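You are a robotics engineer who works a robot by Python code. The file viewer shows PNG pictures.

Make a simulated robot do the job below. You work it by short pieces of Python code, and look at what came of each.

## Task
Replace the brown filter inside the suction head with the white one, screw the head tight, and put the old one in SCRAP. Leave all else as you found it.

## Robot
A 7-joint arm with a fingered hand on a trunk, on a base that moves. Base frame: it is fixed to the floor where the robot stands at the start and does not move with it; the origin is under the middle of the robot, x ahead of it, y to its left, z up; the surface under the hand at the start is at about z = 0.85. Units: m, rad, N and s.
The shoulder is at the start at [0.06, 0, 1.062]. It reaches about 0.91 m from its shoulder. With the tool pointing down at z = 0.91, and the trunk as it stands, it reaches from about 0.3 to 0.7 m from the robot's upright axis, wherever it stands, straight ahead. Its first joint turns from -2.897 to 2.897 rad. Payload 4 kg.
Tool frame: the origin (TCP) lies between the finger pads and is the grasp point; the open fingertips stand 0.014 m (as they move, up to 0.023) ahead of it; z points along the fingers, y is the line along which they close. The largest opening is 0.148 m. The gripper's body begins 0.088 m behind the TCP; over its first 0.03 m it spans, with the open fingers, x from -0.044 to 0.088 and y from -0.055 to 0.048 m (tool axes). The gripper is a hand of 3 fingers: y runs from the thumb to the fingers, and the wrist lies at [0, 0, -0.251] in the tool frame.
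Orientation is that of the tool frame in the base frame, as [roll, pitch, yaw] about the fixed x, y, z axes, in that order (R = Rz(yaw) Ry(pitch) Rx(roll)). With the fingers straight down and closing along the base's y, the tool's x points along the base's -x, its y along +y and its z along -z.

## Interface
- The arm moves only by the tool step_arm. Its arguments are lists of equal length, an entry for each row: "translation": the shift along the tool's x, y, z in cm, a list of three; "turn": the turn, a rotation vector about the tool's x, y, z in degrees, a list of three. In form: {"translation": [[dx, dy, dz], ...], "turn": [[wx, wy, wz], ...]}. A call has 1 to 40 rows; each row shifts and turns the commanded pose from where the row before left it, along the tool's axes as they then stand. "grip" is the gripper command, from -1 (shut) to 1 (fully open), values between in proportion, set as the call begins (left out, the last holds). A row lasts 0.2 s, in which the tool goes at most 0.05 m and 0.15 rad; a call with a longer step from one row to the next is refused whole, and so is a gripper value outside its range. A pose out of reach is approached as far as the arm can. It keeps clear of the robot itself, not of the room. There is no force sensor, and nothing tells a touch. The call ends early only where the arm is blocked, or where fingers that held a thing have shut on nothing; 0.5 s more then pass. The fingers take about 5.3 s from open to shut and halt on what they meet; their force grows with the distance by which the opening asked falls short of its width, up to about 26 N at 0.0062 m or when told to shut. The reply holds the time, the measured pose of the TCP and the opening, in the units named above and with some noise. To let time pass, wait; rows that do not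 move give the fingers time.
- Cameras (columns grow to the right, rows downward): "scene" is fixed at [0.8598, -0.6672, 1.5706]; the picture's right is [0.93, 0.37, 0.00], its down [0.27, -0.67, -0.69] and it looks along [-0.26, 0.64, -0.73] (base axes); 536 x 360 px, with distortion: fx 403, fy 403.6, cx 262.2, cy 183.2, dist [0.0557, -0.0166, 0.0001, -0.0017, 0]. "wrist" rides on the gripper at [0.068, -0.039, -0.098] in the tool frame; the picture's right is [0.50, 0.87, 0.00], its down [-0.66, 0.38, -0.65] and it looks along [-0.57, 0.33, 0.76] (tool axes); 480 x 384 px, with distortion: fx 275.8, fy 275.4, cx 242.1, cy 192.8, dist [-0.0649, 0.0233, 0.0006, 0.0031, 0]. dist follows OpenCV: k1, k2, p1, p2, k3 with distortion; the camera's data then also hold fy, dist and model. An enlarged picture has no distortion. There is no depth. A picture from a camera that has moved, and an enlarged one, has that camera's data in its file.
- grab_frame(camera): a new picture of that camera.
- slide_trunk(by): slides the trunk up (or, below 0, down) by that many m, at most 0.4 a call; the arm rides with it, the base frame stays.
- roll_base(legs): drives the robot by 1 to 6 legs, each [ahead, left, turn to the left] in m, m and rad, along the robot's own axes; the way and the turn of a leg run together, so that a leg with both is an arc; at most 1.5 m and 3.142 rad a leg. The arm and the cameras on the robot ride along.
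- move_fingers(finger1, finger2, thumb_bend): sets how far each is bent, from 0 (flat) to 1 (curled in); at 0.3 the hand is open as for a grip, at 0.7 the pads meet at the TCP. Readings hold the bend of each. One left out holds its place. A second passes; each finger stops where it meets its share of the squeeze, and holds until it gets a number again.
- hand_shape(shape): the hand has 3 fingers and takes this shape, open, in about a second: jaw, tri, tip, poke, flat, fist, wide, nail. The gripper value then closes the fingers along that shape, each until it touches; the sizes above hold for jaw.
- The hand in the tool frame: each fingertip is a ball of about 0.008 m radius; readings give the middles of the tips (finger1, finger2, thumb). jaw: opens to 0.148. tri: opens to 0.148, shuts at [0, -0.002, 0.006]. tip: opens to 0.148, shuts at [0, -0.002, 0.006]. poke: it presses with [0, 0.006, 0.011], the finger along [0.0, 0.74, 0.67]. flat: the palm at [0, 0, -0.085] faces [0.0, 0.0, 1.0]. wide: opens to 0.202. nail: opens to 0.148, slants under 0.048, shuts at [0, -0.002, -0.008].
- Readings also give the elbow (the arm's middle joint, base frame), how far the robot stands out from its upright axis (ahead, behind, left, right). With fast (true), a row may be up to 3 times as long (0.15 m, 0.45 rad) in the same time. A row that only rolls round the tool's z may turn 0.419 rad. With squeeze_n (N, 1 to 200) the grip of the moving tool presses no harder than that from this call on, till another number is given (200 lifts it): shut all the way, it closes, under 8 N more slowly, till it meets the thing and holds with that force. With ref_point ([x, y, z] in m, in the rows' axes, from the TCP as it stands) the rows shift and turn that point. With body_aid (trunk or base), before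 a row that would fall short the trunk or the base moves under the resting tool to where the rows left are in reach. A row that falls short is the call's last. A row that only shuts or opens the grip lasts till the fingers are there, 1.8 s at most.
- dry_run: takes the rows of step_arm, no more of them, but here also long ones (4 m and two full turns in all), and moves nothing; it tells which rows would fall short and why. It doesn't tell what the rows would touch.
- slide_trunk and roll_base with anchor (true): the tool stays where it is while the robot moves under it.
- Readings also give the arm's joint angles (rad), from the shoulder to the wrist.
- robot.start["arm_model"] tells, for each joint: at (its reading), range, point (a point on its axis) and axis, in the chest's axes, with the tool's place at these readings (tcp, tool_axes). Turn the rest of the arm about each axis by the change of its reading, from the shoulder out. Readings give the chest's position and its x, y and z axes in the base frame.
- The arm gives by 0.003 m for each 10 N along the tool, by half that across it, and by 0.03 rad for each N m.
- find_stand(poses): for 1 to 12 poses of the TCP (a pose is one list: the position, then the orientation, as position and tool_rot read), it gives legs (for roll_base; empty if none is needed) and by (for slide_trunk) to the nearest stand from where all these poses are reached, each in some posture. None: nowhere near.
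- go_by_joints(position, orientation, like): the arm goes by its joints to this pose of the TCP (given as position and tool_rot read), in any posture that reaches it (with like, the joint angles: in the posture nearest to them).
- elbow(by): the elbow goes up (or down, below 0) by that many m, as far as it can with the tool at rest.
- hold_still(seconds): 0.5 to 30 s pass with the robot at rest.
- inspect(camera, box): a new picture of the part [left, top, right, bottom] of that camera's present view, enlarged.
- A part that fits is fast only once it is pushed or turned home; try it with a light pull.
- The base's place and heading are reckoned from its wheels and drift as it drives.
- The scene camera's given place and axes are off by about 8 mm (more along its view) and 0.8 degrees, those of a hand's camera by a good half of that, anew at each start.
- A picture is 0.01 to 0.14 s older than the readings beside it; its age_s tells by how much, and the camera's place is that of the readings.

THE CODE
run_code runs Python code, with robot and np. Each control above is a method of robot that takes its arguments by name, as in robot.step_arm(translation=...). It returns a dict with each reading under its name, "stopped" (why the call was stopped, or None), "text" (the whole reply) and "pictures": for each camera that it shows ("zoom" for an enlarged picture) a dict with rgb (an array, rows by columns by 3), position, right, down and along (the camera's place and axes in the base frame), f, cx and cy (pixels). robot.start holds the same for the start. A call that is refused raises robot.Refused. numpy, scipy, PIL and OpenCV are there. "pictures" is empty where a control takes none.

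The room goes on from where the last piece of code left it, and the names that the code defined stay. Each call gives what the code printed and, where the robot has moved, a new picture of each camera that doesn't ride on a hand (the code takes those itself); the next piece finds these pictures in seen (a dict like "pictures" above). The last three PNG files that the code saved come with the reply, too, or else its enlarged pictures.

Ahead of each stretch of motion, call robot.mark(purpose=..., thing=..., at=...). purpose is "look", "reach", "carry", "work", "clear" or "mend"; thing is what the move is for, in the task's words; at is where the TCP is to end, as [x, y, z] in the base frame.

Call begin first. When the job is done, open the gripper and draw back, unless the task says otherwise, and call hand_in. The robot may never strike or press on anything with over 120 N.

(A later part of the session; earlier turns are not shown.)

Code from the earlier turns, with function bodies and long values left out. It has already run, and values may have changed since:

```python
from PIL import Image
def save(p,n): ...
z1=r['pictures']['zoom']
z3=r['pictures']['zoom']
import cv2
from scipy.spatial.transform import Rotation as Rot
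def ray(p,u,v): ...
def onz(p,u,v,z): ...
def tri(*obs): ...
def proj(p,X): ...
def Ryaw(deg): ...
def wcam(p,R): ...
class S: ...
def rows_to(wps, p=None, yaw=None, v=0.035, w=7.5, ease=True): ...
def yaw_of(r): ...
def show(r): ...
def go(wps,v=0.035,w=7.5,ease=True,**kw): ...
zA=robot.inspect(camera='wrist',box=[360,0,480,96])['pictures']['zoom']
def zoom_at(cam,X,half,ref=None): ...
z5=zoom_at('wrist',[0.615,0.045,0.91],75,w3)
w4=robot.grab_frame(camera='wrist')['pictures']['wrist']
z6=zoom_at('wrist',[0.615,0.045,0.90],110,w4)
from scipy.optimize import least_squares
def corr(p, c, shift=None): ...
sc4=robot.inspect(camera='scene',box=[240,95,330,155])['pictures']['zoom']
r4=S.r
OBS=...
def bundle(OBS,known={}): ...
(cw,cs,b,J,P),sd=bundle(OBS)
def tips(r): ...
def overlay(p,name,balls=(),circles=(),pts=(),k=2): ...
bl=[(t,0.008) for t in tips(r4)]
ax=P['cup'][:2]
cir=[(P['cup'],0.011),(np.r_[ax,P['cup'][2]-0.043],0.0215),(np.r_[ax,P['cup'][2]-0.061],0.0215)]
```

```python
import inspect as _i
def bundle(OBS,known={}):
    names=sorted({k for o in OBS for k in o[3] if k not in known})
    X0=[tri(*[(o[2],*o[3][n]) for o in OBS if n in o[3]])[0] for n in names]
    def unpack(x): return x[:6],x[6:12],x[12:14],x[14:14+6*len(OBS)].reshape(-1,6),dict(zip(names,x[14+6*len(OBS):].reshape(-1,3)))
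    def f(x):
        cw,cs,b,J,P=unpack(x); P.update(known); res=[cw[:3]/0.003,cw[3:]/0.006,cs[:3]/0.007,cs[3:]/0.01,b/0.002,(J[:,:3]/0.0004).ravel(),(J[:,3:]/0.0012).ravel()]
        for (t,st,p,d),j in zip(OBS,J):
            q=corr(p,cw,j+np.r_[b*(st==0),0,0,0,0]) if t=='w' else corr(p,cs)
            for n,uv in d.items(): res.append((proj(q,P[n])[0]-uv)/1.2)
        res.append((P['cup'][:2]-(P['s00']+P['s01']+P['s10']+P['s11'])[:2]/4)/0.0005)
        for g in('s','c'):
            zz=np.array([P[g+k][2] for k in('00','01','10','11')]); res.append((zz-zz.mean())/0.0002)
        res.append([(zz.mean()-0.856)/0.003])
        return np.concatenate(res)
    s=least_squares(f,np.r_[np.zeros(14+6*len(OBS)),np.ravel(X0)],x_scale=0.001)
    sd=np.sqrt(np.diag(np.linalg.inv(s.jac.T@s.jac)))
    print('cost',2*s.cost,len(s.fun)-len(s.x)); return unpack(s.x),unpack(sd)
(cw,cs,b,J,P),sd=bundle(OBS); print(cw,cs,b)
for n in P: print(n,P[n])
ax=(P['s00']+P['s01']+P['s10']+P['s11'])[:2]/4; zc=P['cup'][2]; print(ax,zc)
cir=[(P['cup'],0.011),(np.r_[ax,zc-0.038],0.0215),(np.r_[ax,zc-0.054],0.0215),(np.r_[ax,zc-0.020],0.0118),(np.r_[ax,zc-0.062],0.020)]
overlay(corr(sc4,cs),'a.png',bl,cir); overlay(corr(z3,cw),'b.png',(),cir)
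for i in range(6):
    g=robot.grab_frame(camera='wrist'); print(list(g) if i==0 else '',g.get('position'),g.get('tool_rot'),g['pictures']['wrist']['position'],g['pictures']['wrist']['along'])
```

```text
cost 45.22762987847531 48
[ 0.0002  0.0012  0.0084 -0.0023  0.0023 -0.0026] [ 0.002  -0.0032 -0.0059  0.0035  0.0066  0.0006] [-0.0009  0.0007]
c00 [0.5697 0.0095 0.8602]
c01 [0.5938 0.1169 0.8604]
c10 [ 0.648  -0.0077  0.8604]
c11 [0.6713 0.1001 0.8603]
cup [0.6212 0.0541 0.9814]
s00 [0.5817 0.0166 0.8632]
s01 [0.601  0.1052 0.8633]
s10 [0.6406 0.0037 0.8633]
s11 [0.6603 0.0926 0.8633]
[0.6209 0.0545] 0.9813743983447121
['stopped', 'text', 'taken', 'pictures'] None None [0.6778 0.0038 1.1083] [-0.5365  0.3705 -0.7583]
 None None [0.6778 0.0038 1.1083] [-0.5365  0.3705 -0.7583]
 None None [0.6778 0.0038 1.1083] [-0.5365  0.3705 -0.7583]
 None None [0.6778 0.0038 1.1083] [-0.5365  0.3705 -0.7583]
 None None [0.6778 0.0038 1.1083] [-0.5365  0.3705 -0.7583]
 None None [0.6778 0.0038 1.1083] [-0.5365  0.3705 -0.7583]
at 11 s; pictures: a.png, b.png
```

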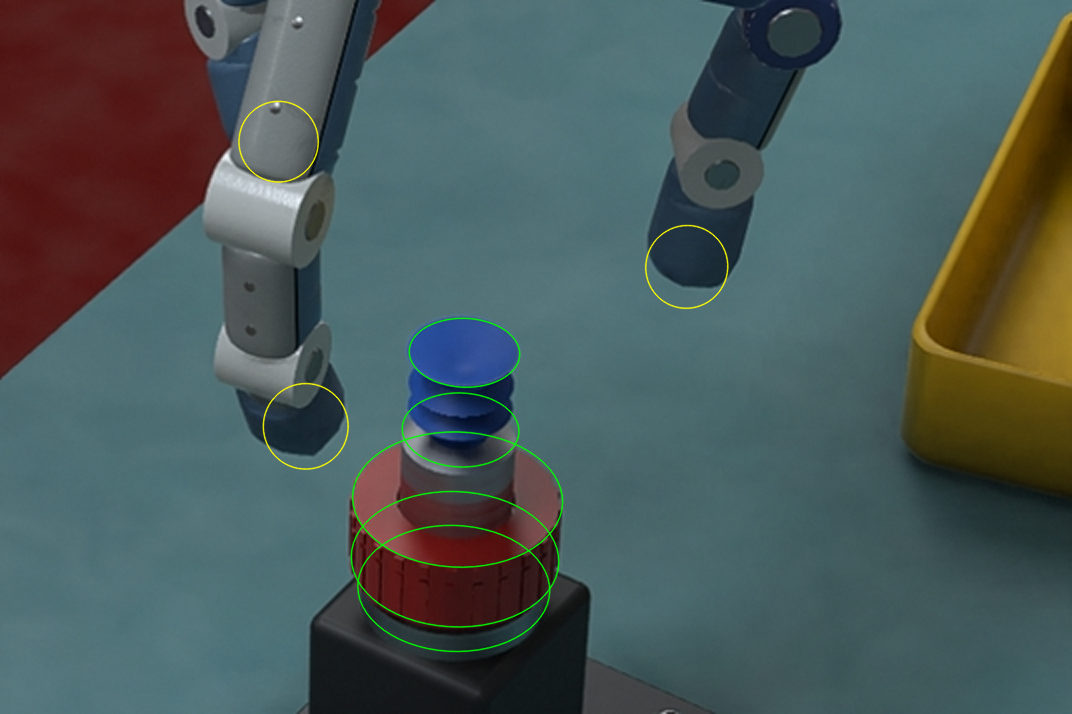

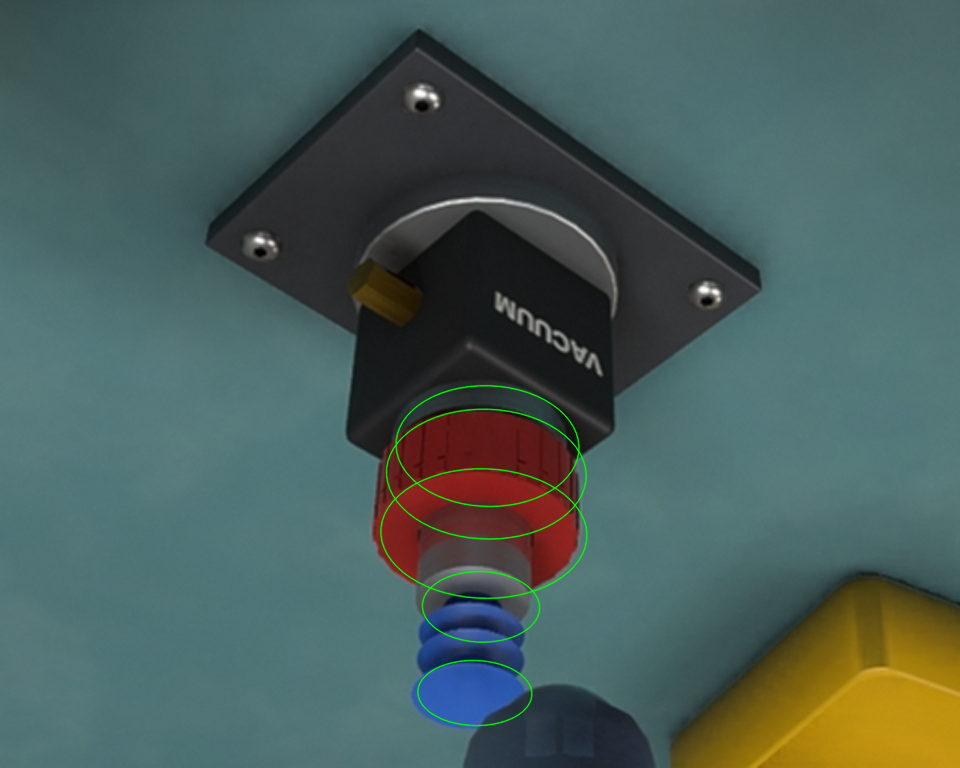

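```python
def G(gap): return float(np.clip(gap/0.148*2-1,-1,1))
S.p=S.p+np.array([-0.001,0.0017,-0.0012])
AX=np.array([0.6208,0.0541])
robot.mark(purpose='reach',thing='red nut of the suction head',at=[*AX,0.938])
r=go([((*AX,0.99),-245),((*AX,0.938),-245)],v=0.02,grip=G(0.062))
def look(X=None,half=45,wh=120,cir=(),tipsd=True,k=2):
    X=np.array(S.r['position']) if X is None else np.array(X)
    a=corr(zoom_at('scene',X,half),cs); b_=corr(zoom_at('wrist',X,wh),cw)
    bl=[(t,0.008) for t in tips(S.r)] if tipsd else ()
    overlay(a,'a.png',bl,cir,k=k); overlay(b_,'b.png',bl,cir,k=k); return a,b_
a,b_=look(cir=[(np.r_[AX,0.9434],0.0215),(np.r_[AX,0.9814],0.011)])
```

```text
t 12.1 stop None | pos [0.6192, 0.0535, 0.9381] cmd [0.6208 0.0541 0.938 ] | yaw -244.6 cmd -245.0 zax [ 0.    -0.004 -1.   ] | gap 0.0627 bend [0.53, 0.53, 0.53] 
   q [-0.267, 0.463, -0.14, 1.73, 0.072, 0.953, 2.8] tips [[0.034, 0.0201, 0.0063], [-0.0347, 0.0201, 0.0059], [0.0, -0.0387, 0.0061]]
at 12 s; pictures: scene, a.png, b.png
```

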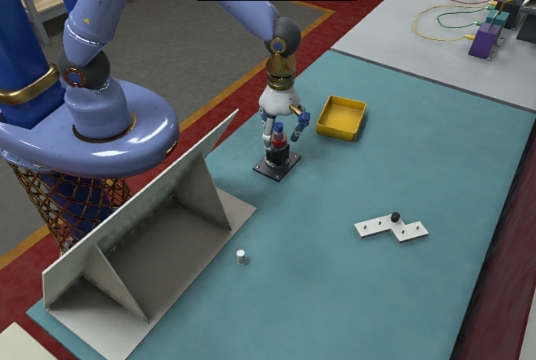

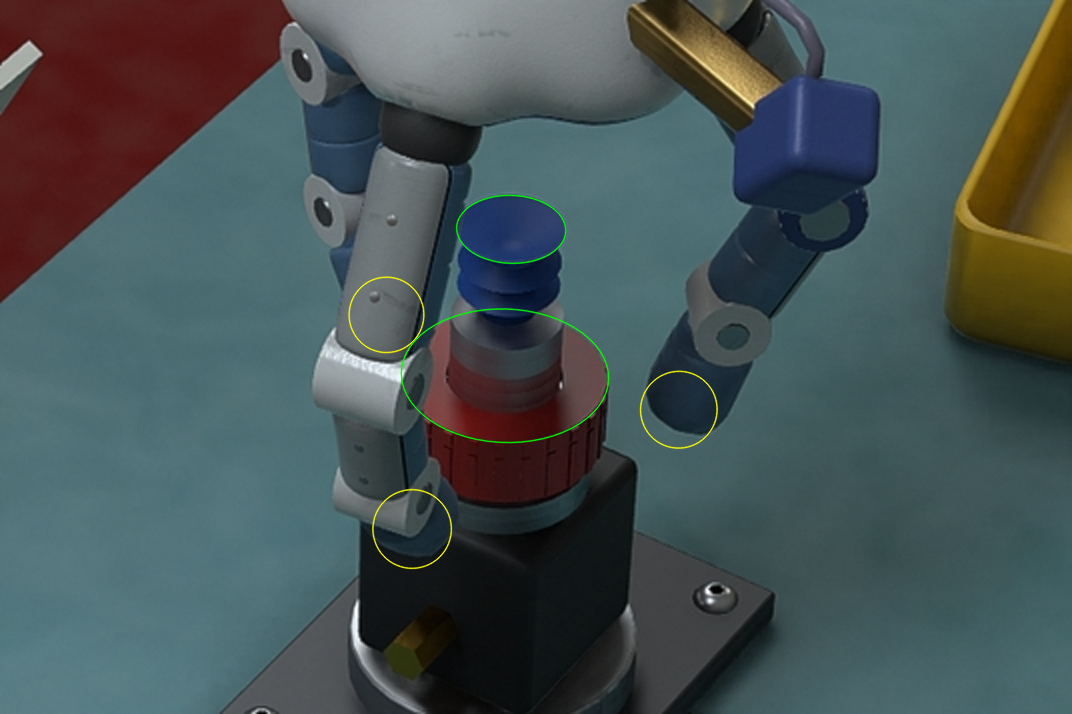

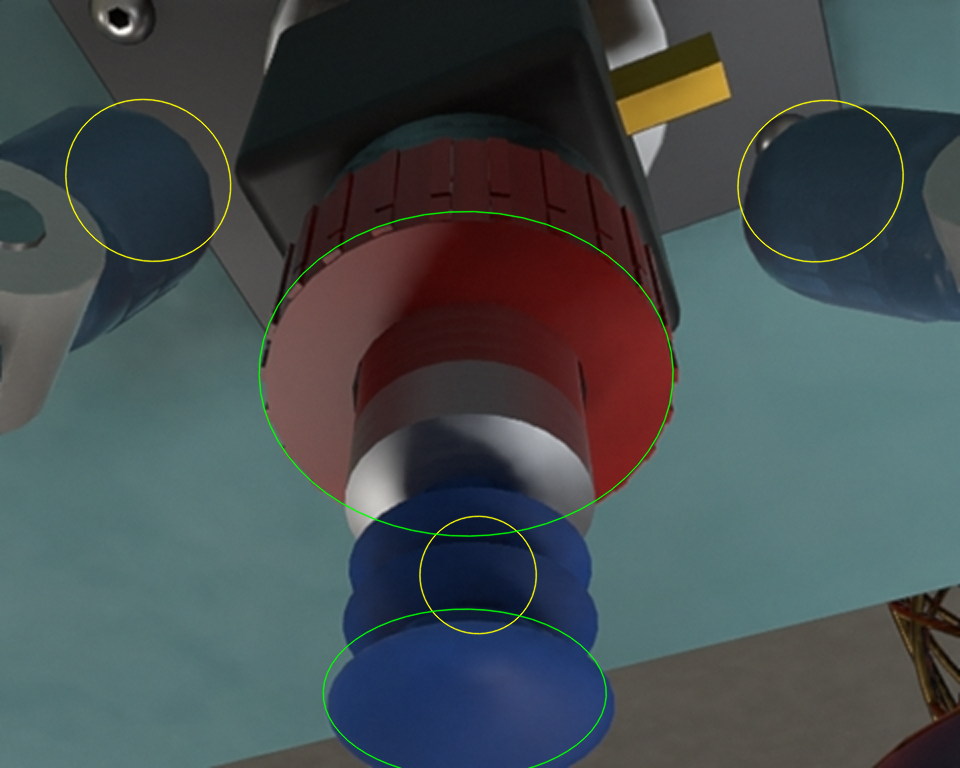

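```python
zn0=(a,b_)
def grip(g,n=1,**kw):
    r=robot.step_arm(translation=[[0,0,0]]*n,turn=[[0,0,0]]*n,grip=g,**kw); S.r=r; show(r); return r
def centre(r):
    t=np.array(r['fingertips']); A=2*(t[1:,:2]-t[0,:2]); bb=(t[1:,:2]**2).sum(1)-(t[0,:2]**2).sum()
    c=np.linalg.solve(A,bb); rad=np.linalg.norm(t[0,:2]-c)
    R=Rot.from_euler('xyz',r['tool_rot']).as_matrix(); cb=np.array(r['position'])+R@np.r_[c,t[:,2].mean()]
    print('   grip centre tool',c,'base',cb,'dia',round(2*(rad-0.008),4)); return cb
r=grip(-1); centre(r)
a,b_=look(cir=[(np.r_[AX,0.9434],0.0215)])
```

```text
t 14.2 stop None | pos [0.6194, 0.053, 0.9376] cmd [0.6208 0.0541 0.938 ] | yaw -244.6 cmd -245.0 zax [ 0.002 -0.003 -1.   ] | gap 0.0393 bend [0.62, 0.62, 0.59] 
   q [-0.267, 0.463, -0.14, 1.731, 0.072, 0.951, 2.8] tips [[0.0209, 0.0121, 0.0048], [-0.021, 0.0116, 0.0046], [0.0001, -0.026, 0.0054]]
   grip centre tool [ 0.0001 -0.0013] base [0.6206 0.0534 0.9327] dia 0.0334
at 14 s; pictures: scene, a.png, b.png
```

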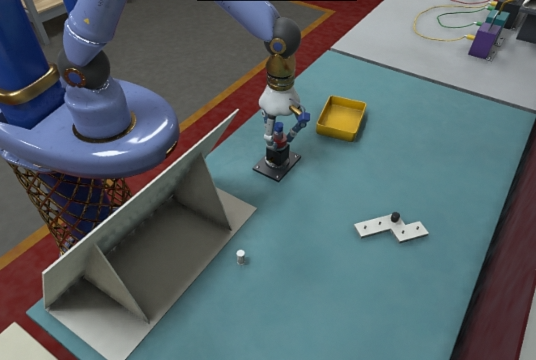

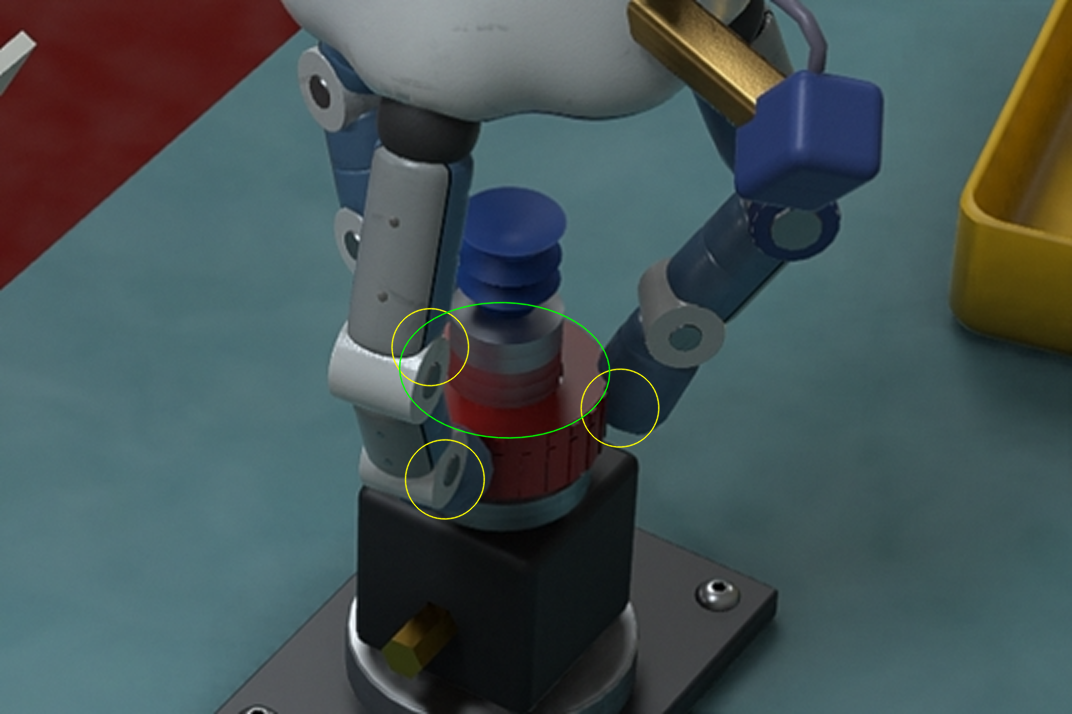

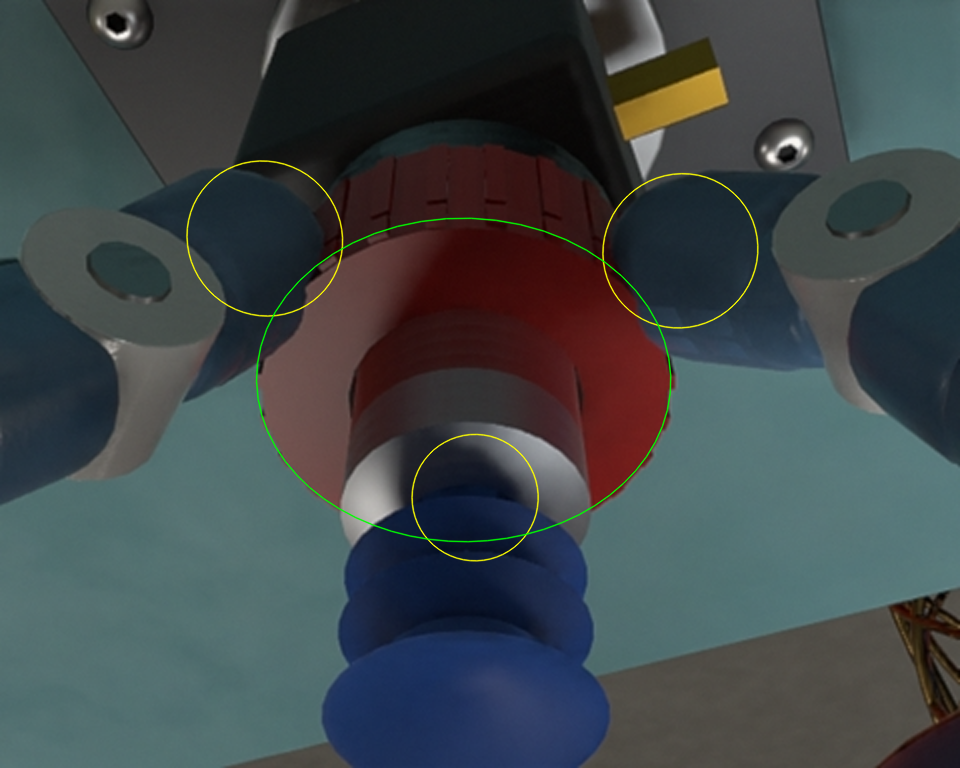

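```python
zn1=(a,b_)
S.p=np.array([0.6194,0.0532,0.9379])
def roll(deg,w=20,**kw):
    n=int(np.ceil(abs(deg)/w))+1; wt=np.ones(n); 
    if n>2: wt[0]=wt[-1]=0.5
    d=wt/wt.sum()*deg
    r=robot.step_arm(translation=[[0,0,0]]*n,turn=[[0,0,float(-x)] for x in d],**kw); S.yaw+=deg; S.r=r
    if r['stopped']: print(r['text'])
    show(r); return r
robot.mark(purpose='work',thing='red nut of the suction head (unscrew)',at=[0.6206,0.0537,0.9385])
r=go([((0.6206,0.0537,0.9381),-220),((0.6206,0.0537,0.9385),-175)],w=8); centre(r)
def wz(box=(120,95,360,287)): return corr(robot.inspect(camera='wrist',box=list(box))['pictures']['zoom'],cw)
def sz(box=(240,110,320,164)): return corr(robot.inspect(camera='scene',box=list(box))['pictures']['zoom'],cs)
a=sz(); b_=wz(); overlay(a,'a.png'); overlay(b_,'b.png')
```

```text
t 17.2 stop None | pos [0.6224, 0.0541, 0.9382] cmd [0.6206 0.0537 0.9385] | yaw -174.9 cmd -175.0 zax [ 0.    -0.002 -1.   ] | gap 0.0378 bend [0.61, 0.61, 0.59] 
   q [-0.052, 0.468, 0.136, 1.723, -0.077, 0.956, 1.7] tips [[0.0205, 0.0124, 0.0053], [-0.021, 0.0116, 0.0046], [0.0001, -0.026, 0.0054]]
   grip centre tool [ 0.     -0.0013] base [0.6223 0.0554 0.9331] dia 0.0333
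at 17 s; pictures: scene, a.png, b.png
```

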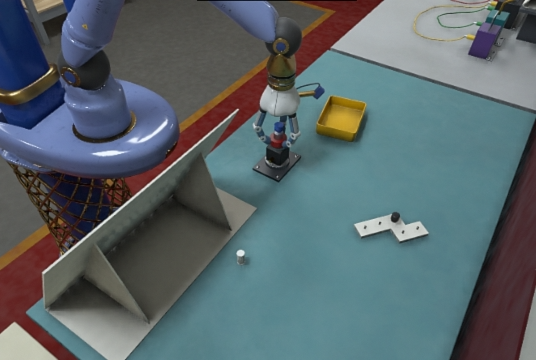

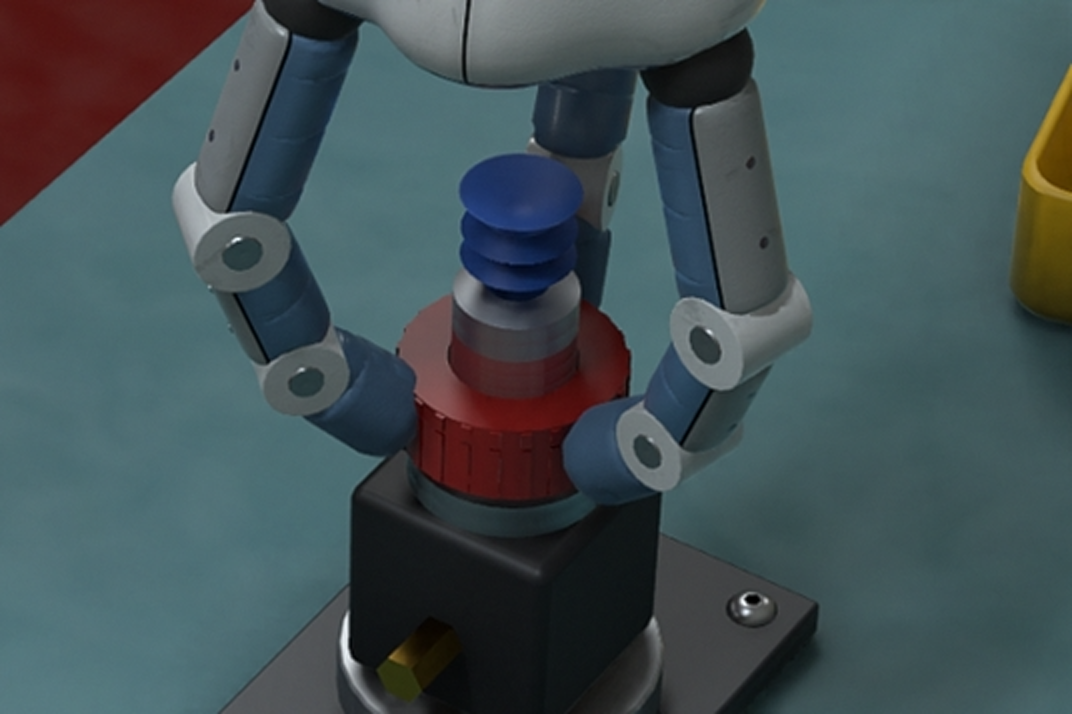

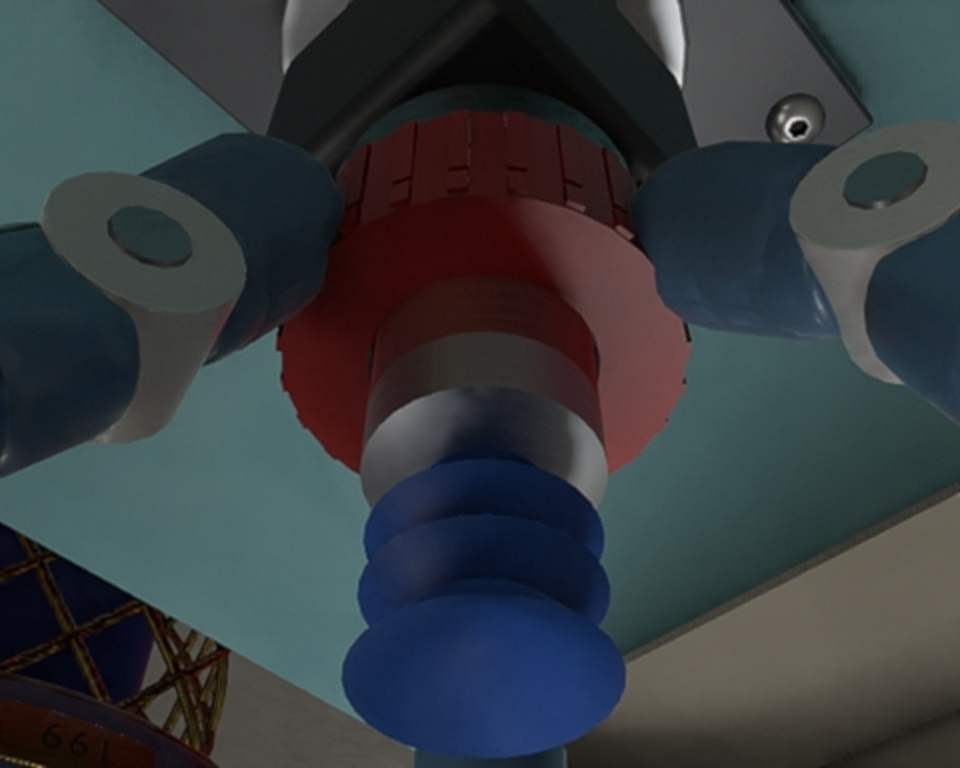

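```python
zn2=(a,b_)
def spin(deg,dz=0,ref=(0,-0.0013,0),w=8.4,shift=(0,0),**kw):
    # turn about the held thing's axis, rising by dz
    n=int(np.ceil(abs(deg)/w))+1; wt=np.ones(n)
    if n>2: wt[0]=wt[-1]=0.5
    s=np.r_[0,np.cumsum(wt)]/wt.sum(); ref=np.array(ref)
    c=S.p+Ryaw(S.yaw)@ref; Y=S.yaw+s*deg
    Q=np.array([c+np.r_[shift,dz]*t-Ryaw(y)@ref for t,y in zip(s,Y)])
    T=[(Ryaw(Y[i]).T@(Q[i+1]-Q[i])*100).tolist() for i in range(n)]; W=[[0,0,float(Y[i]-Y[i+1])] for i in range(n)]
    assert n<=40
    r=robot.step_arm(translation=T,turn=W,**kw); S.p=Q[-1]; S.yaw=float(Y[-1]); S.r=r
    if r['stopped']: print(r['text'])
    show(r); centre(r); return r
r=spin(255,dz=0.002,shift=(0,-0.0004))
a=sz(); b_=wz(); overlay(a,'a.png'); overlay(b_,'b.png')
```

```text
t 24.0 stop None | pos [0.6202, 0.0537, 0.9409] cmd [0.6192 0.0548 0.9405] | yaw 80.3 cmd 80.0 zax [-0.002 -0.008 -1.   ] | gap 0.0369 bend [0.61, 0.62, 0.6] 
   q [0.595, 0.735, 1.093, 1.723, -0.719, 1.147, -2.257] tips [[0.0205, 0.0126, 0.0059], [-0.0211, 0.0136, 0.0048], [0.0, -0.025, 0.0044]]
   grip centre tool [-0.0006 -0.0003] base [0.6206 0.0542 0.9359] dia 0.0335
at 24 s; pictures: scene, a.png, b.png
```

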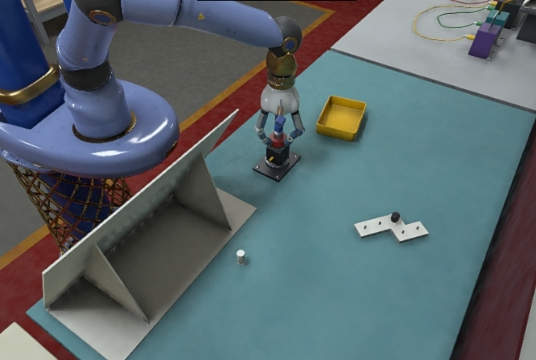

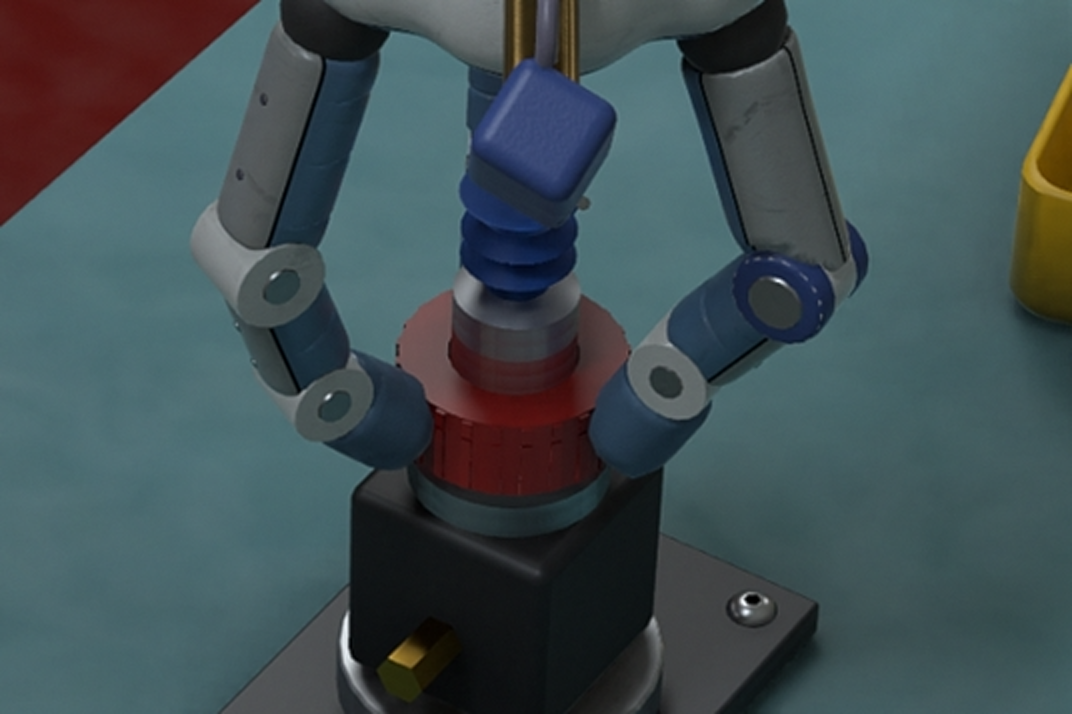

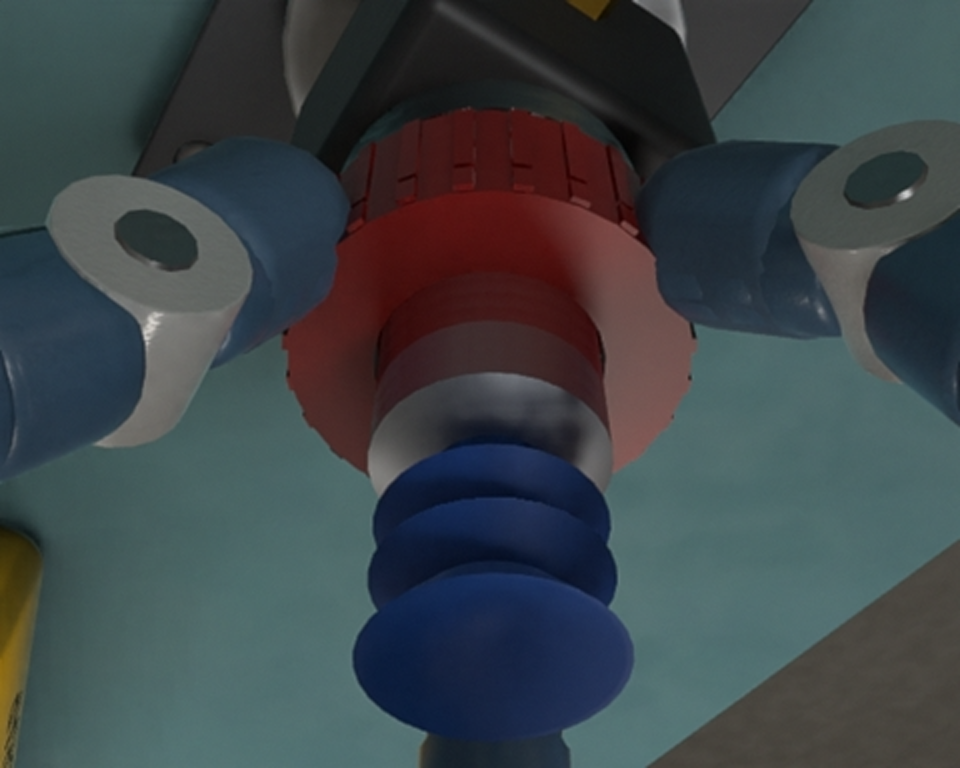

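```python
zn3=(a,b_); print(S.r['elbow'])
r=grip(G(0.056))
r=roll(-325,w=23); print(r['elbow'])
a=sz(); b_=wz(); overlay(a,'a.png'); overlay(b_,'b.png')
```

```text
[0.3718, -0.1274, 1.2988]
t 25.4 stop None | pos [0.6195, 0.0555, 0.9431] cmd [0.6192 0.0548 0.9405] | yaw 80.2 cmd 80.0 zax [-0.001 -0.005 -1.   ] | gap 0.0564 bend [0.55, 0.55, 0.55] 
   q [0.595, 0.73, 1.096, 1.723, -0.714, 1.148, -2.255] tips [[0.032, 0.0194, 0.0059], [-0.0296, 0.0173, 0.0065], [0.0009, -0.0366, 0.0069]]
t 29.0 stop None | pos [0.62, 0.0546, 0.9439] cmd [0.6192 0.0548 0.9405] | yaw -244.9 cmd -245.0 zax [ 0.001 -0.003 -1.   ] | gap 0.0561 bend [0.55, 0.55, 0.55] 
   q [-0.272, 0.459, -0.143, 1.723, 0.072, 0.965, 2.806] tips [[0.0311, 0.0187, 0.0062], [-0.0296, 0.0173, 0.0065], [0.0009, -0.0366, 0.0069]]
[0.3366, 0.0248, 1.3471]
at 29 s; pictures: scene, a.png, b.png
```

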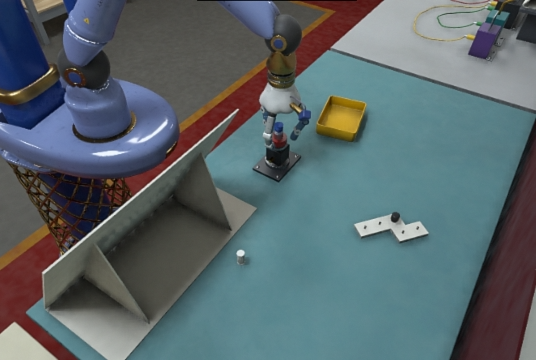

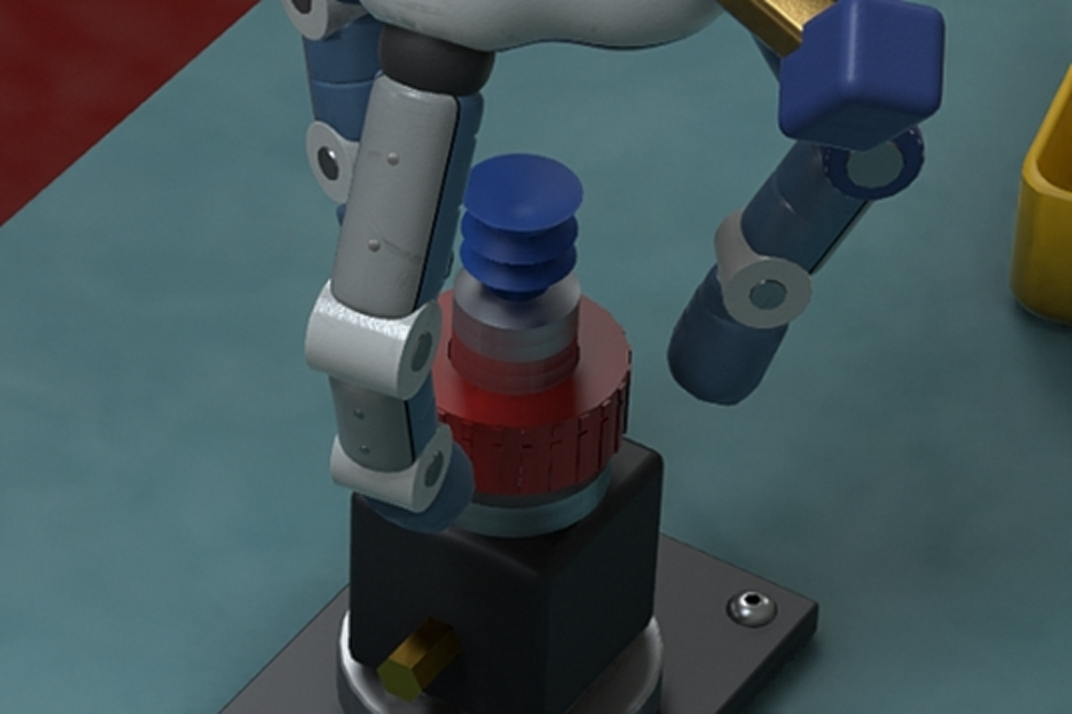

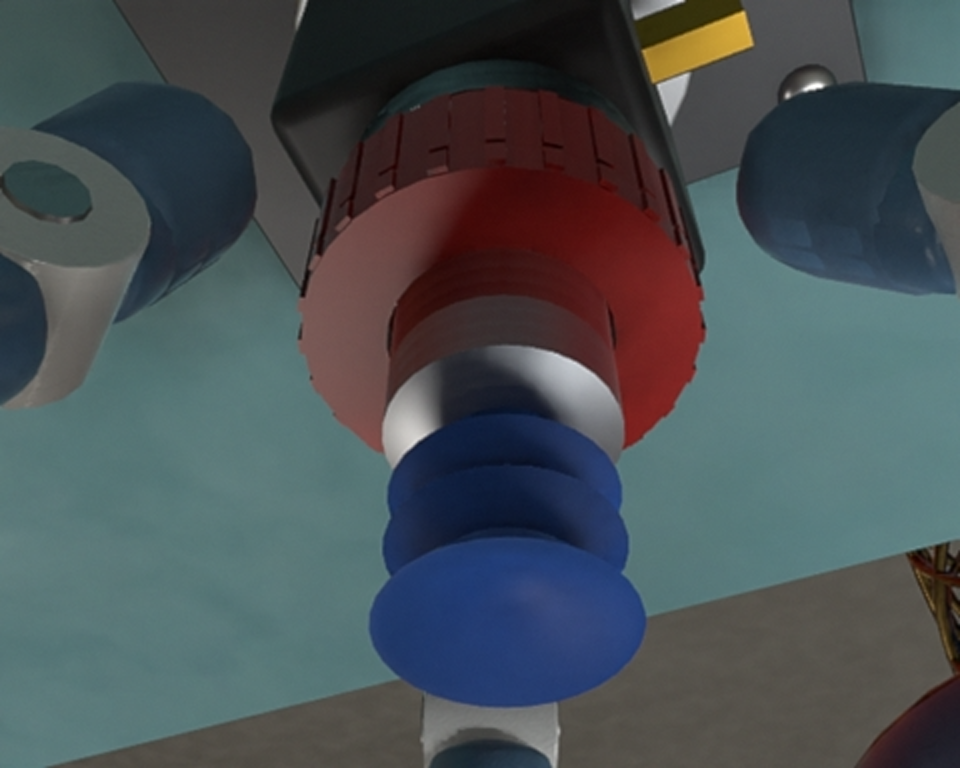

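```python
print(S.r['chest position'],S.r['trunk travel left (down, up)'])
def sync(): S.p=np.array(S.r['position'],float)
sync()
r=go([((*AX,0.9397),-245)],ease=False,grip=G(0.05))
r=grip(-1); c=centre(r)
ref=Ryaw(S.yaw).T@(c-np.array(r['position'])); ref[2]=0; print(ref)
r=spin(325,dz=0.0028,ref=ref*0.7)
a=sz(); b_=wz(); overlay(a,'a.png'); overlay(b_,'b.png')
```

```text
[0.099, -0.0199, 1.062] [-0.497, 0.093]
t 29.7 stop None | pos [0.621, 0.0554, 0.9394] cmd [0.6208 0.0541 0.9397] | yaw -244.7 cmd -245.0 zax [ 0.002 -0.005 -1.   ] | gap 0.05 bend [0.57, 0.57, 0.56] 
   q [-0.271, 0.464, -0.141, 1.726, 0.072, 0.955, 2.801] tips [[0.0275, 0.0156, 0.0065], [-0.0269, 0.0156, 0.006], [0.0008, -0.0318, 0.0055]]
t 31.1 stop None | pos [0.6208, 0.055, 0.939] cmd [0.6208 0.0541 0.9397] | yaw -244.6 cmd -245.0 zax [ 0.002 -0.005 -1.   ] | gap 0.0366 bend [0.61, 0.61, 0.6] 
   q [-0.271, 0.464, -0.141, 1.726, 0.072, 0.955, 2.801] tips [[0.0225, 0.0139, 0.0052], [-0.0218, 0.013, 0.005], [0.0009, -0.0237, 0.0051]]
   grip centre tool [0.0006 0.0015] base [0.6197 0.0538 0.9339] dia 0.0344
[0.0006 0.0015 0.    ]
t 39.7 stop None | pos [0.6193, 0.0544, 0.94] cmd [0.6211 0.0535 0.9425] | yaw 80.3 cmd 80.0 zax [-0.002 -0.004 -1.   ] | gap 0.0362 bend [0.61, 0.62, 0.6] 
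   q [0.604, 0.744, 1.108, 1.723, -0.726, 1.154, -2.251] tips [[0.0218, 0.0134, 0.0055], [-0.0217, 0.012, 0.0053], [0.0002, -0.0244, 0.0055]]
   grip centre tool [0.0004 0.0005] base [0.6187 0.054  0.9346] dia 0.0339
at 40 s; pictures: scene, a.png, b.png
```

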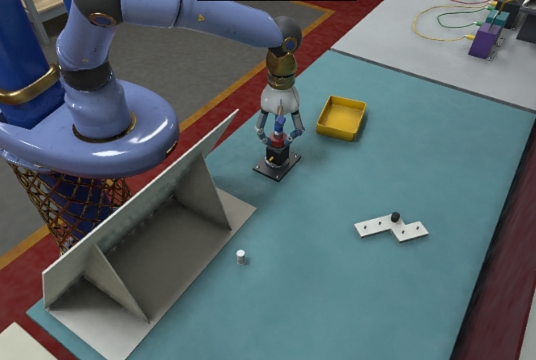

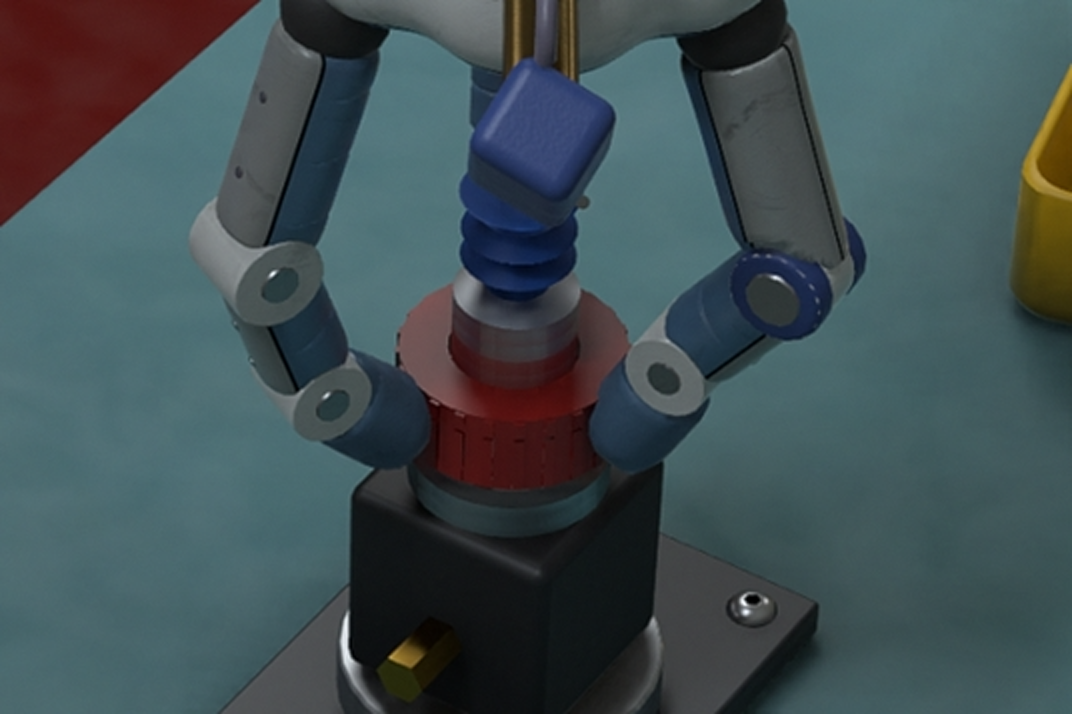

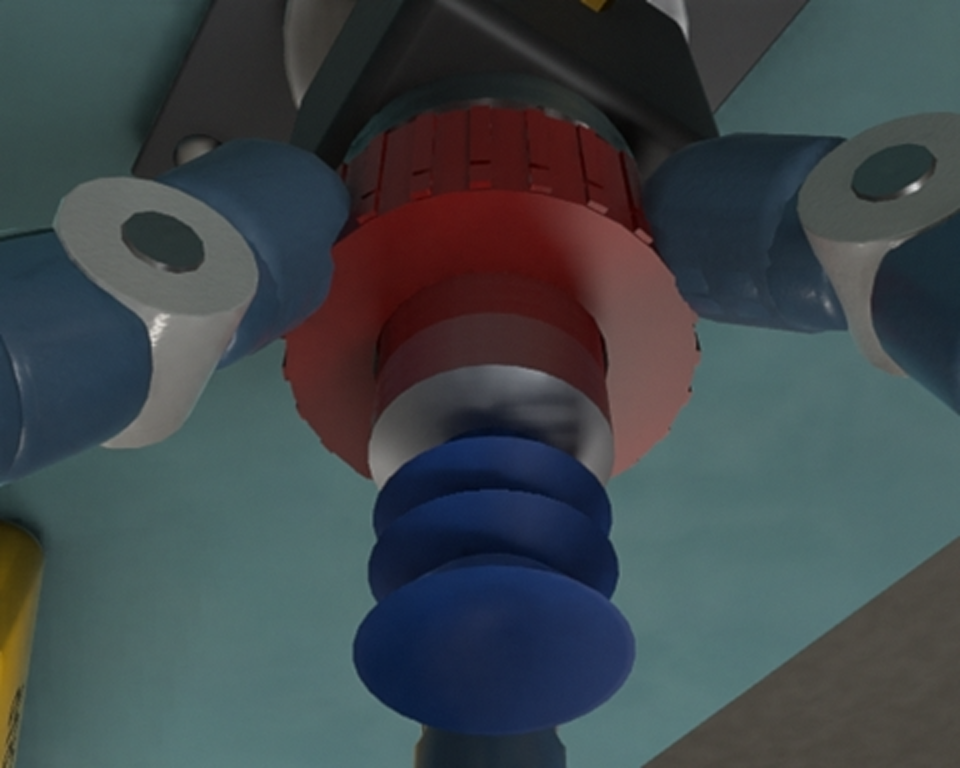

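```python
zn4=(a,b_)
r=grip(G(0.054))
r=roll(-325,w=23)
sync()
r=go([((0.6205,0.0539,0.9412),-245)],ease=False,grip=G(0.05))
r=grip(-1); c=centre(r)
a=sz(); b_=wz(); overlay(a,'a.png'); overlay(b_,'b.png')
```

```text
t 41.1 stop None | pos [0.6219, 0.0548, 0.9434] cmd [0.6211 0.0535 0.9425] | yaw 80.0 cmd 80.0 zax [ 0.001 -0.    -1.   ] | gap 0.054 bend [0.55, 0.55, 0.55] 
   q [0.606, 0.74, 1.112, 1.717, -0.724, 1.157, -2.251] tips [[0.0312, 0.0167, 0.0064], [-0.0307, 0.0173, 0.0065], [-0.0002, -0.0349, 0.006]]
t 44.8 stop None | pos [0.622, 0.0544, 0.9434] cmd [0.6211 0.0535 0.9425] | yaw -244.7 cmd -245.0 zax [-0.001 -0.    -1.   ] | gap 0.054 bend [0.55, 0.55, 0.55] 
   q [-0.253, 0.461, -0.124, 1.716, 0.068, 0.969, 2.806] tips [[0.0304, 0.018, 0.0056], [-0.0301, 0.018, 0.006], [-0.0002, -0.0349, 0.006]]
t 46.3 stop None | pos [0.6204, 0.054, 0.9391] cmd [0.6205 0.0539 0.9412] | yaw -244.9 cmd -245.0 zax [-0.002  0.001 -1.   ] | gap 0.0506 bend [0.56, 0.56, 0.56] 
   q [-0.253, 0.464, -0.126, 1.728, 0.07, 0.956, 2.806] tips [[0.0294, 0.0171, 0.0059], [-0.0286, 0.0168, 0.0055], [0.0002, -0.033, 0.0057]]
t 48.3 stop None | pos [0.6202, 0.0539, 0.9389] cmd [0.6205 0.0539 0.9412] | yaw -244.7 cmd -245.0 zax [-0.001 -0.001 -1.   ] | gap 0.0366 bend [0.61, 0.61, 0.6] 
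   q [-0.253, 0.464, -0.126, 1.728, 0.068, 0.956, 2.805] tips [[0.0214, 0.012, 0.0069], [-0.021, 0.013, 0.0058], [-0.0004, -0.0253, 0.0052]]
   grip centre tool [-0.0001 -0.0005] base [0.6206 0.0542 0.9329] dia 0.0337
at 48 s; pictures: scene, a.png, b.png
```

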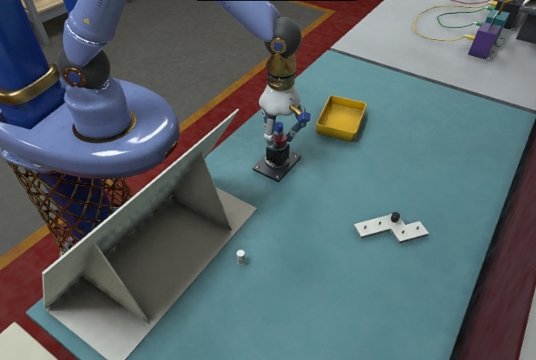

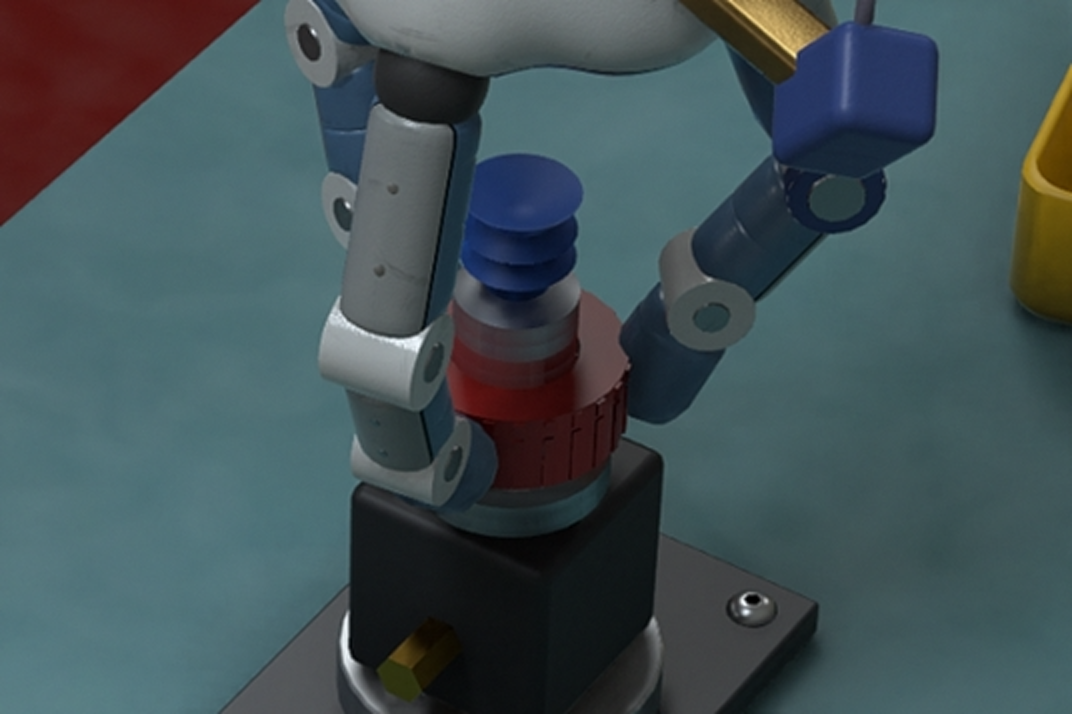

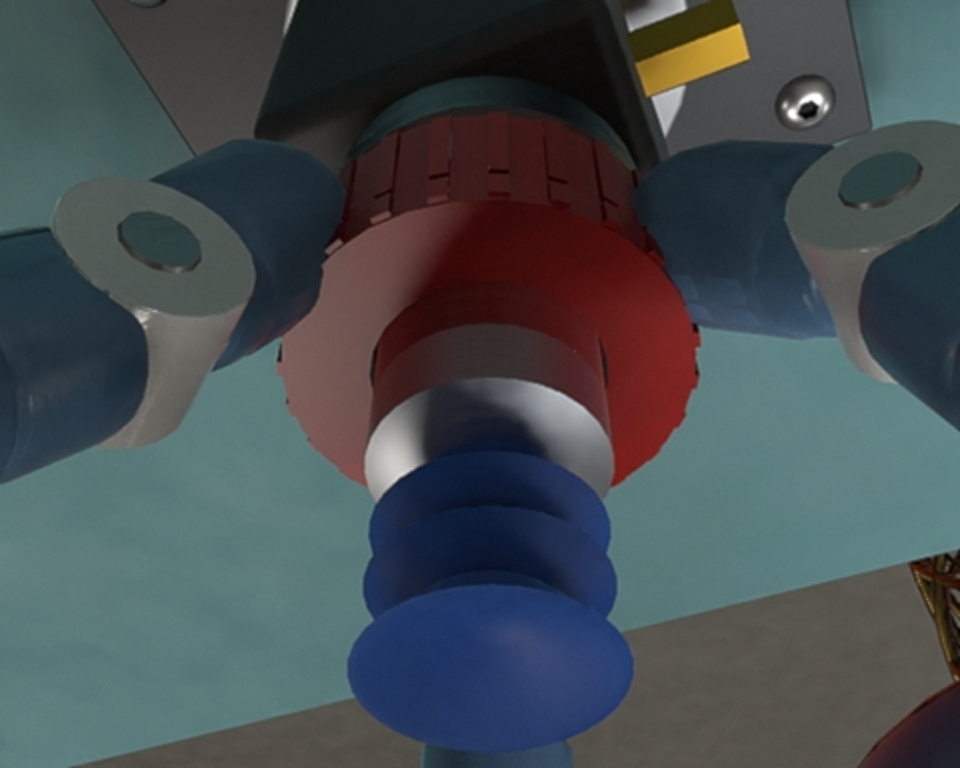

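```python
zn5=(a,b_); sync()
def nut_bottom(p):
    im=np.asarray(p['rgb']).astype(float); col=im[:,245:270].mean(1); red=(col[:,0]-1.6*col[:,1])>8
    v=np.where(red[:300])[0].max(); o,d=ray(p,257,v+0.5)
    # front of the nut's cylinder
    f=o[:2]-AX; A=d[:2]@d[:2]; B=2*f@d[:2]; C=f@f-0.0212**2; t=(-B-np.sqrt(B*B-4*A*C))/2/A; return round((o+t*d)[2],4)
print([nut_bottom(z[0]) for z in (zn2,zn3,zn4,zn5)])
r=spin(160,dz=0.0035,ref=(0,-0.0003,0))
a=sz(); b_=wz(); overlay(a,'a.png'); overlay(b_,'b.png'); print(nut_bottom(a))
```

```text
[np.float64(0.9271), np.float64(0.9285), np.float64(0.93), np.float64(0.9305)]
t 52.9 stop None | pos [0.6216, 0.0537, 0.9406] cmd [0.6208 0.0541 0.9424] | yaw -84.7 cmd -85.0 zax [ 0.006 -0.003 -1.   ] | gap 0.0363 bend [0.62, 0.61, 0.6] 
   q [0.185, 0.492, 0.45, 1.73, -0.257, 0.972, 0.271] tips [[0.0204, 0.0121, 0.0057], [-0.0213, 0.0122, 0.0043], [-0.0004, -0.0253, 0.0052]]
   grip centre tool [-0.0005 -0.0008] base [0.6209 0.0531 0.9355] dia 0.0331
0.9458
at 53 s; pictures: scene, a.png, b.png
```

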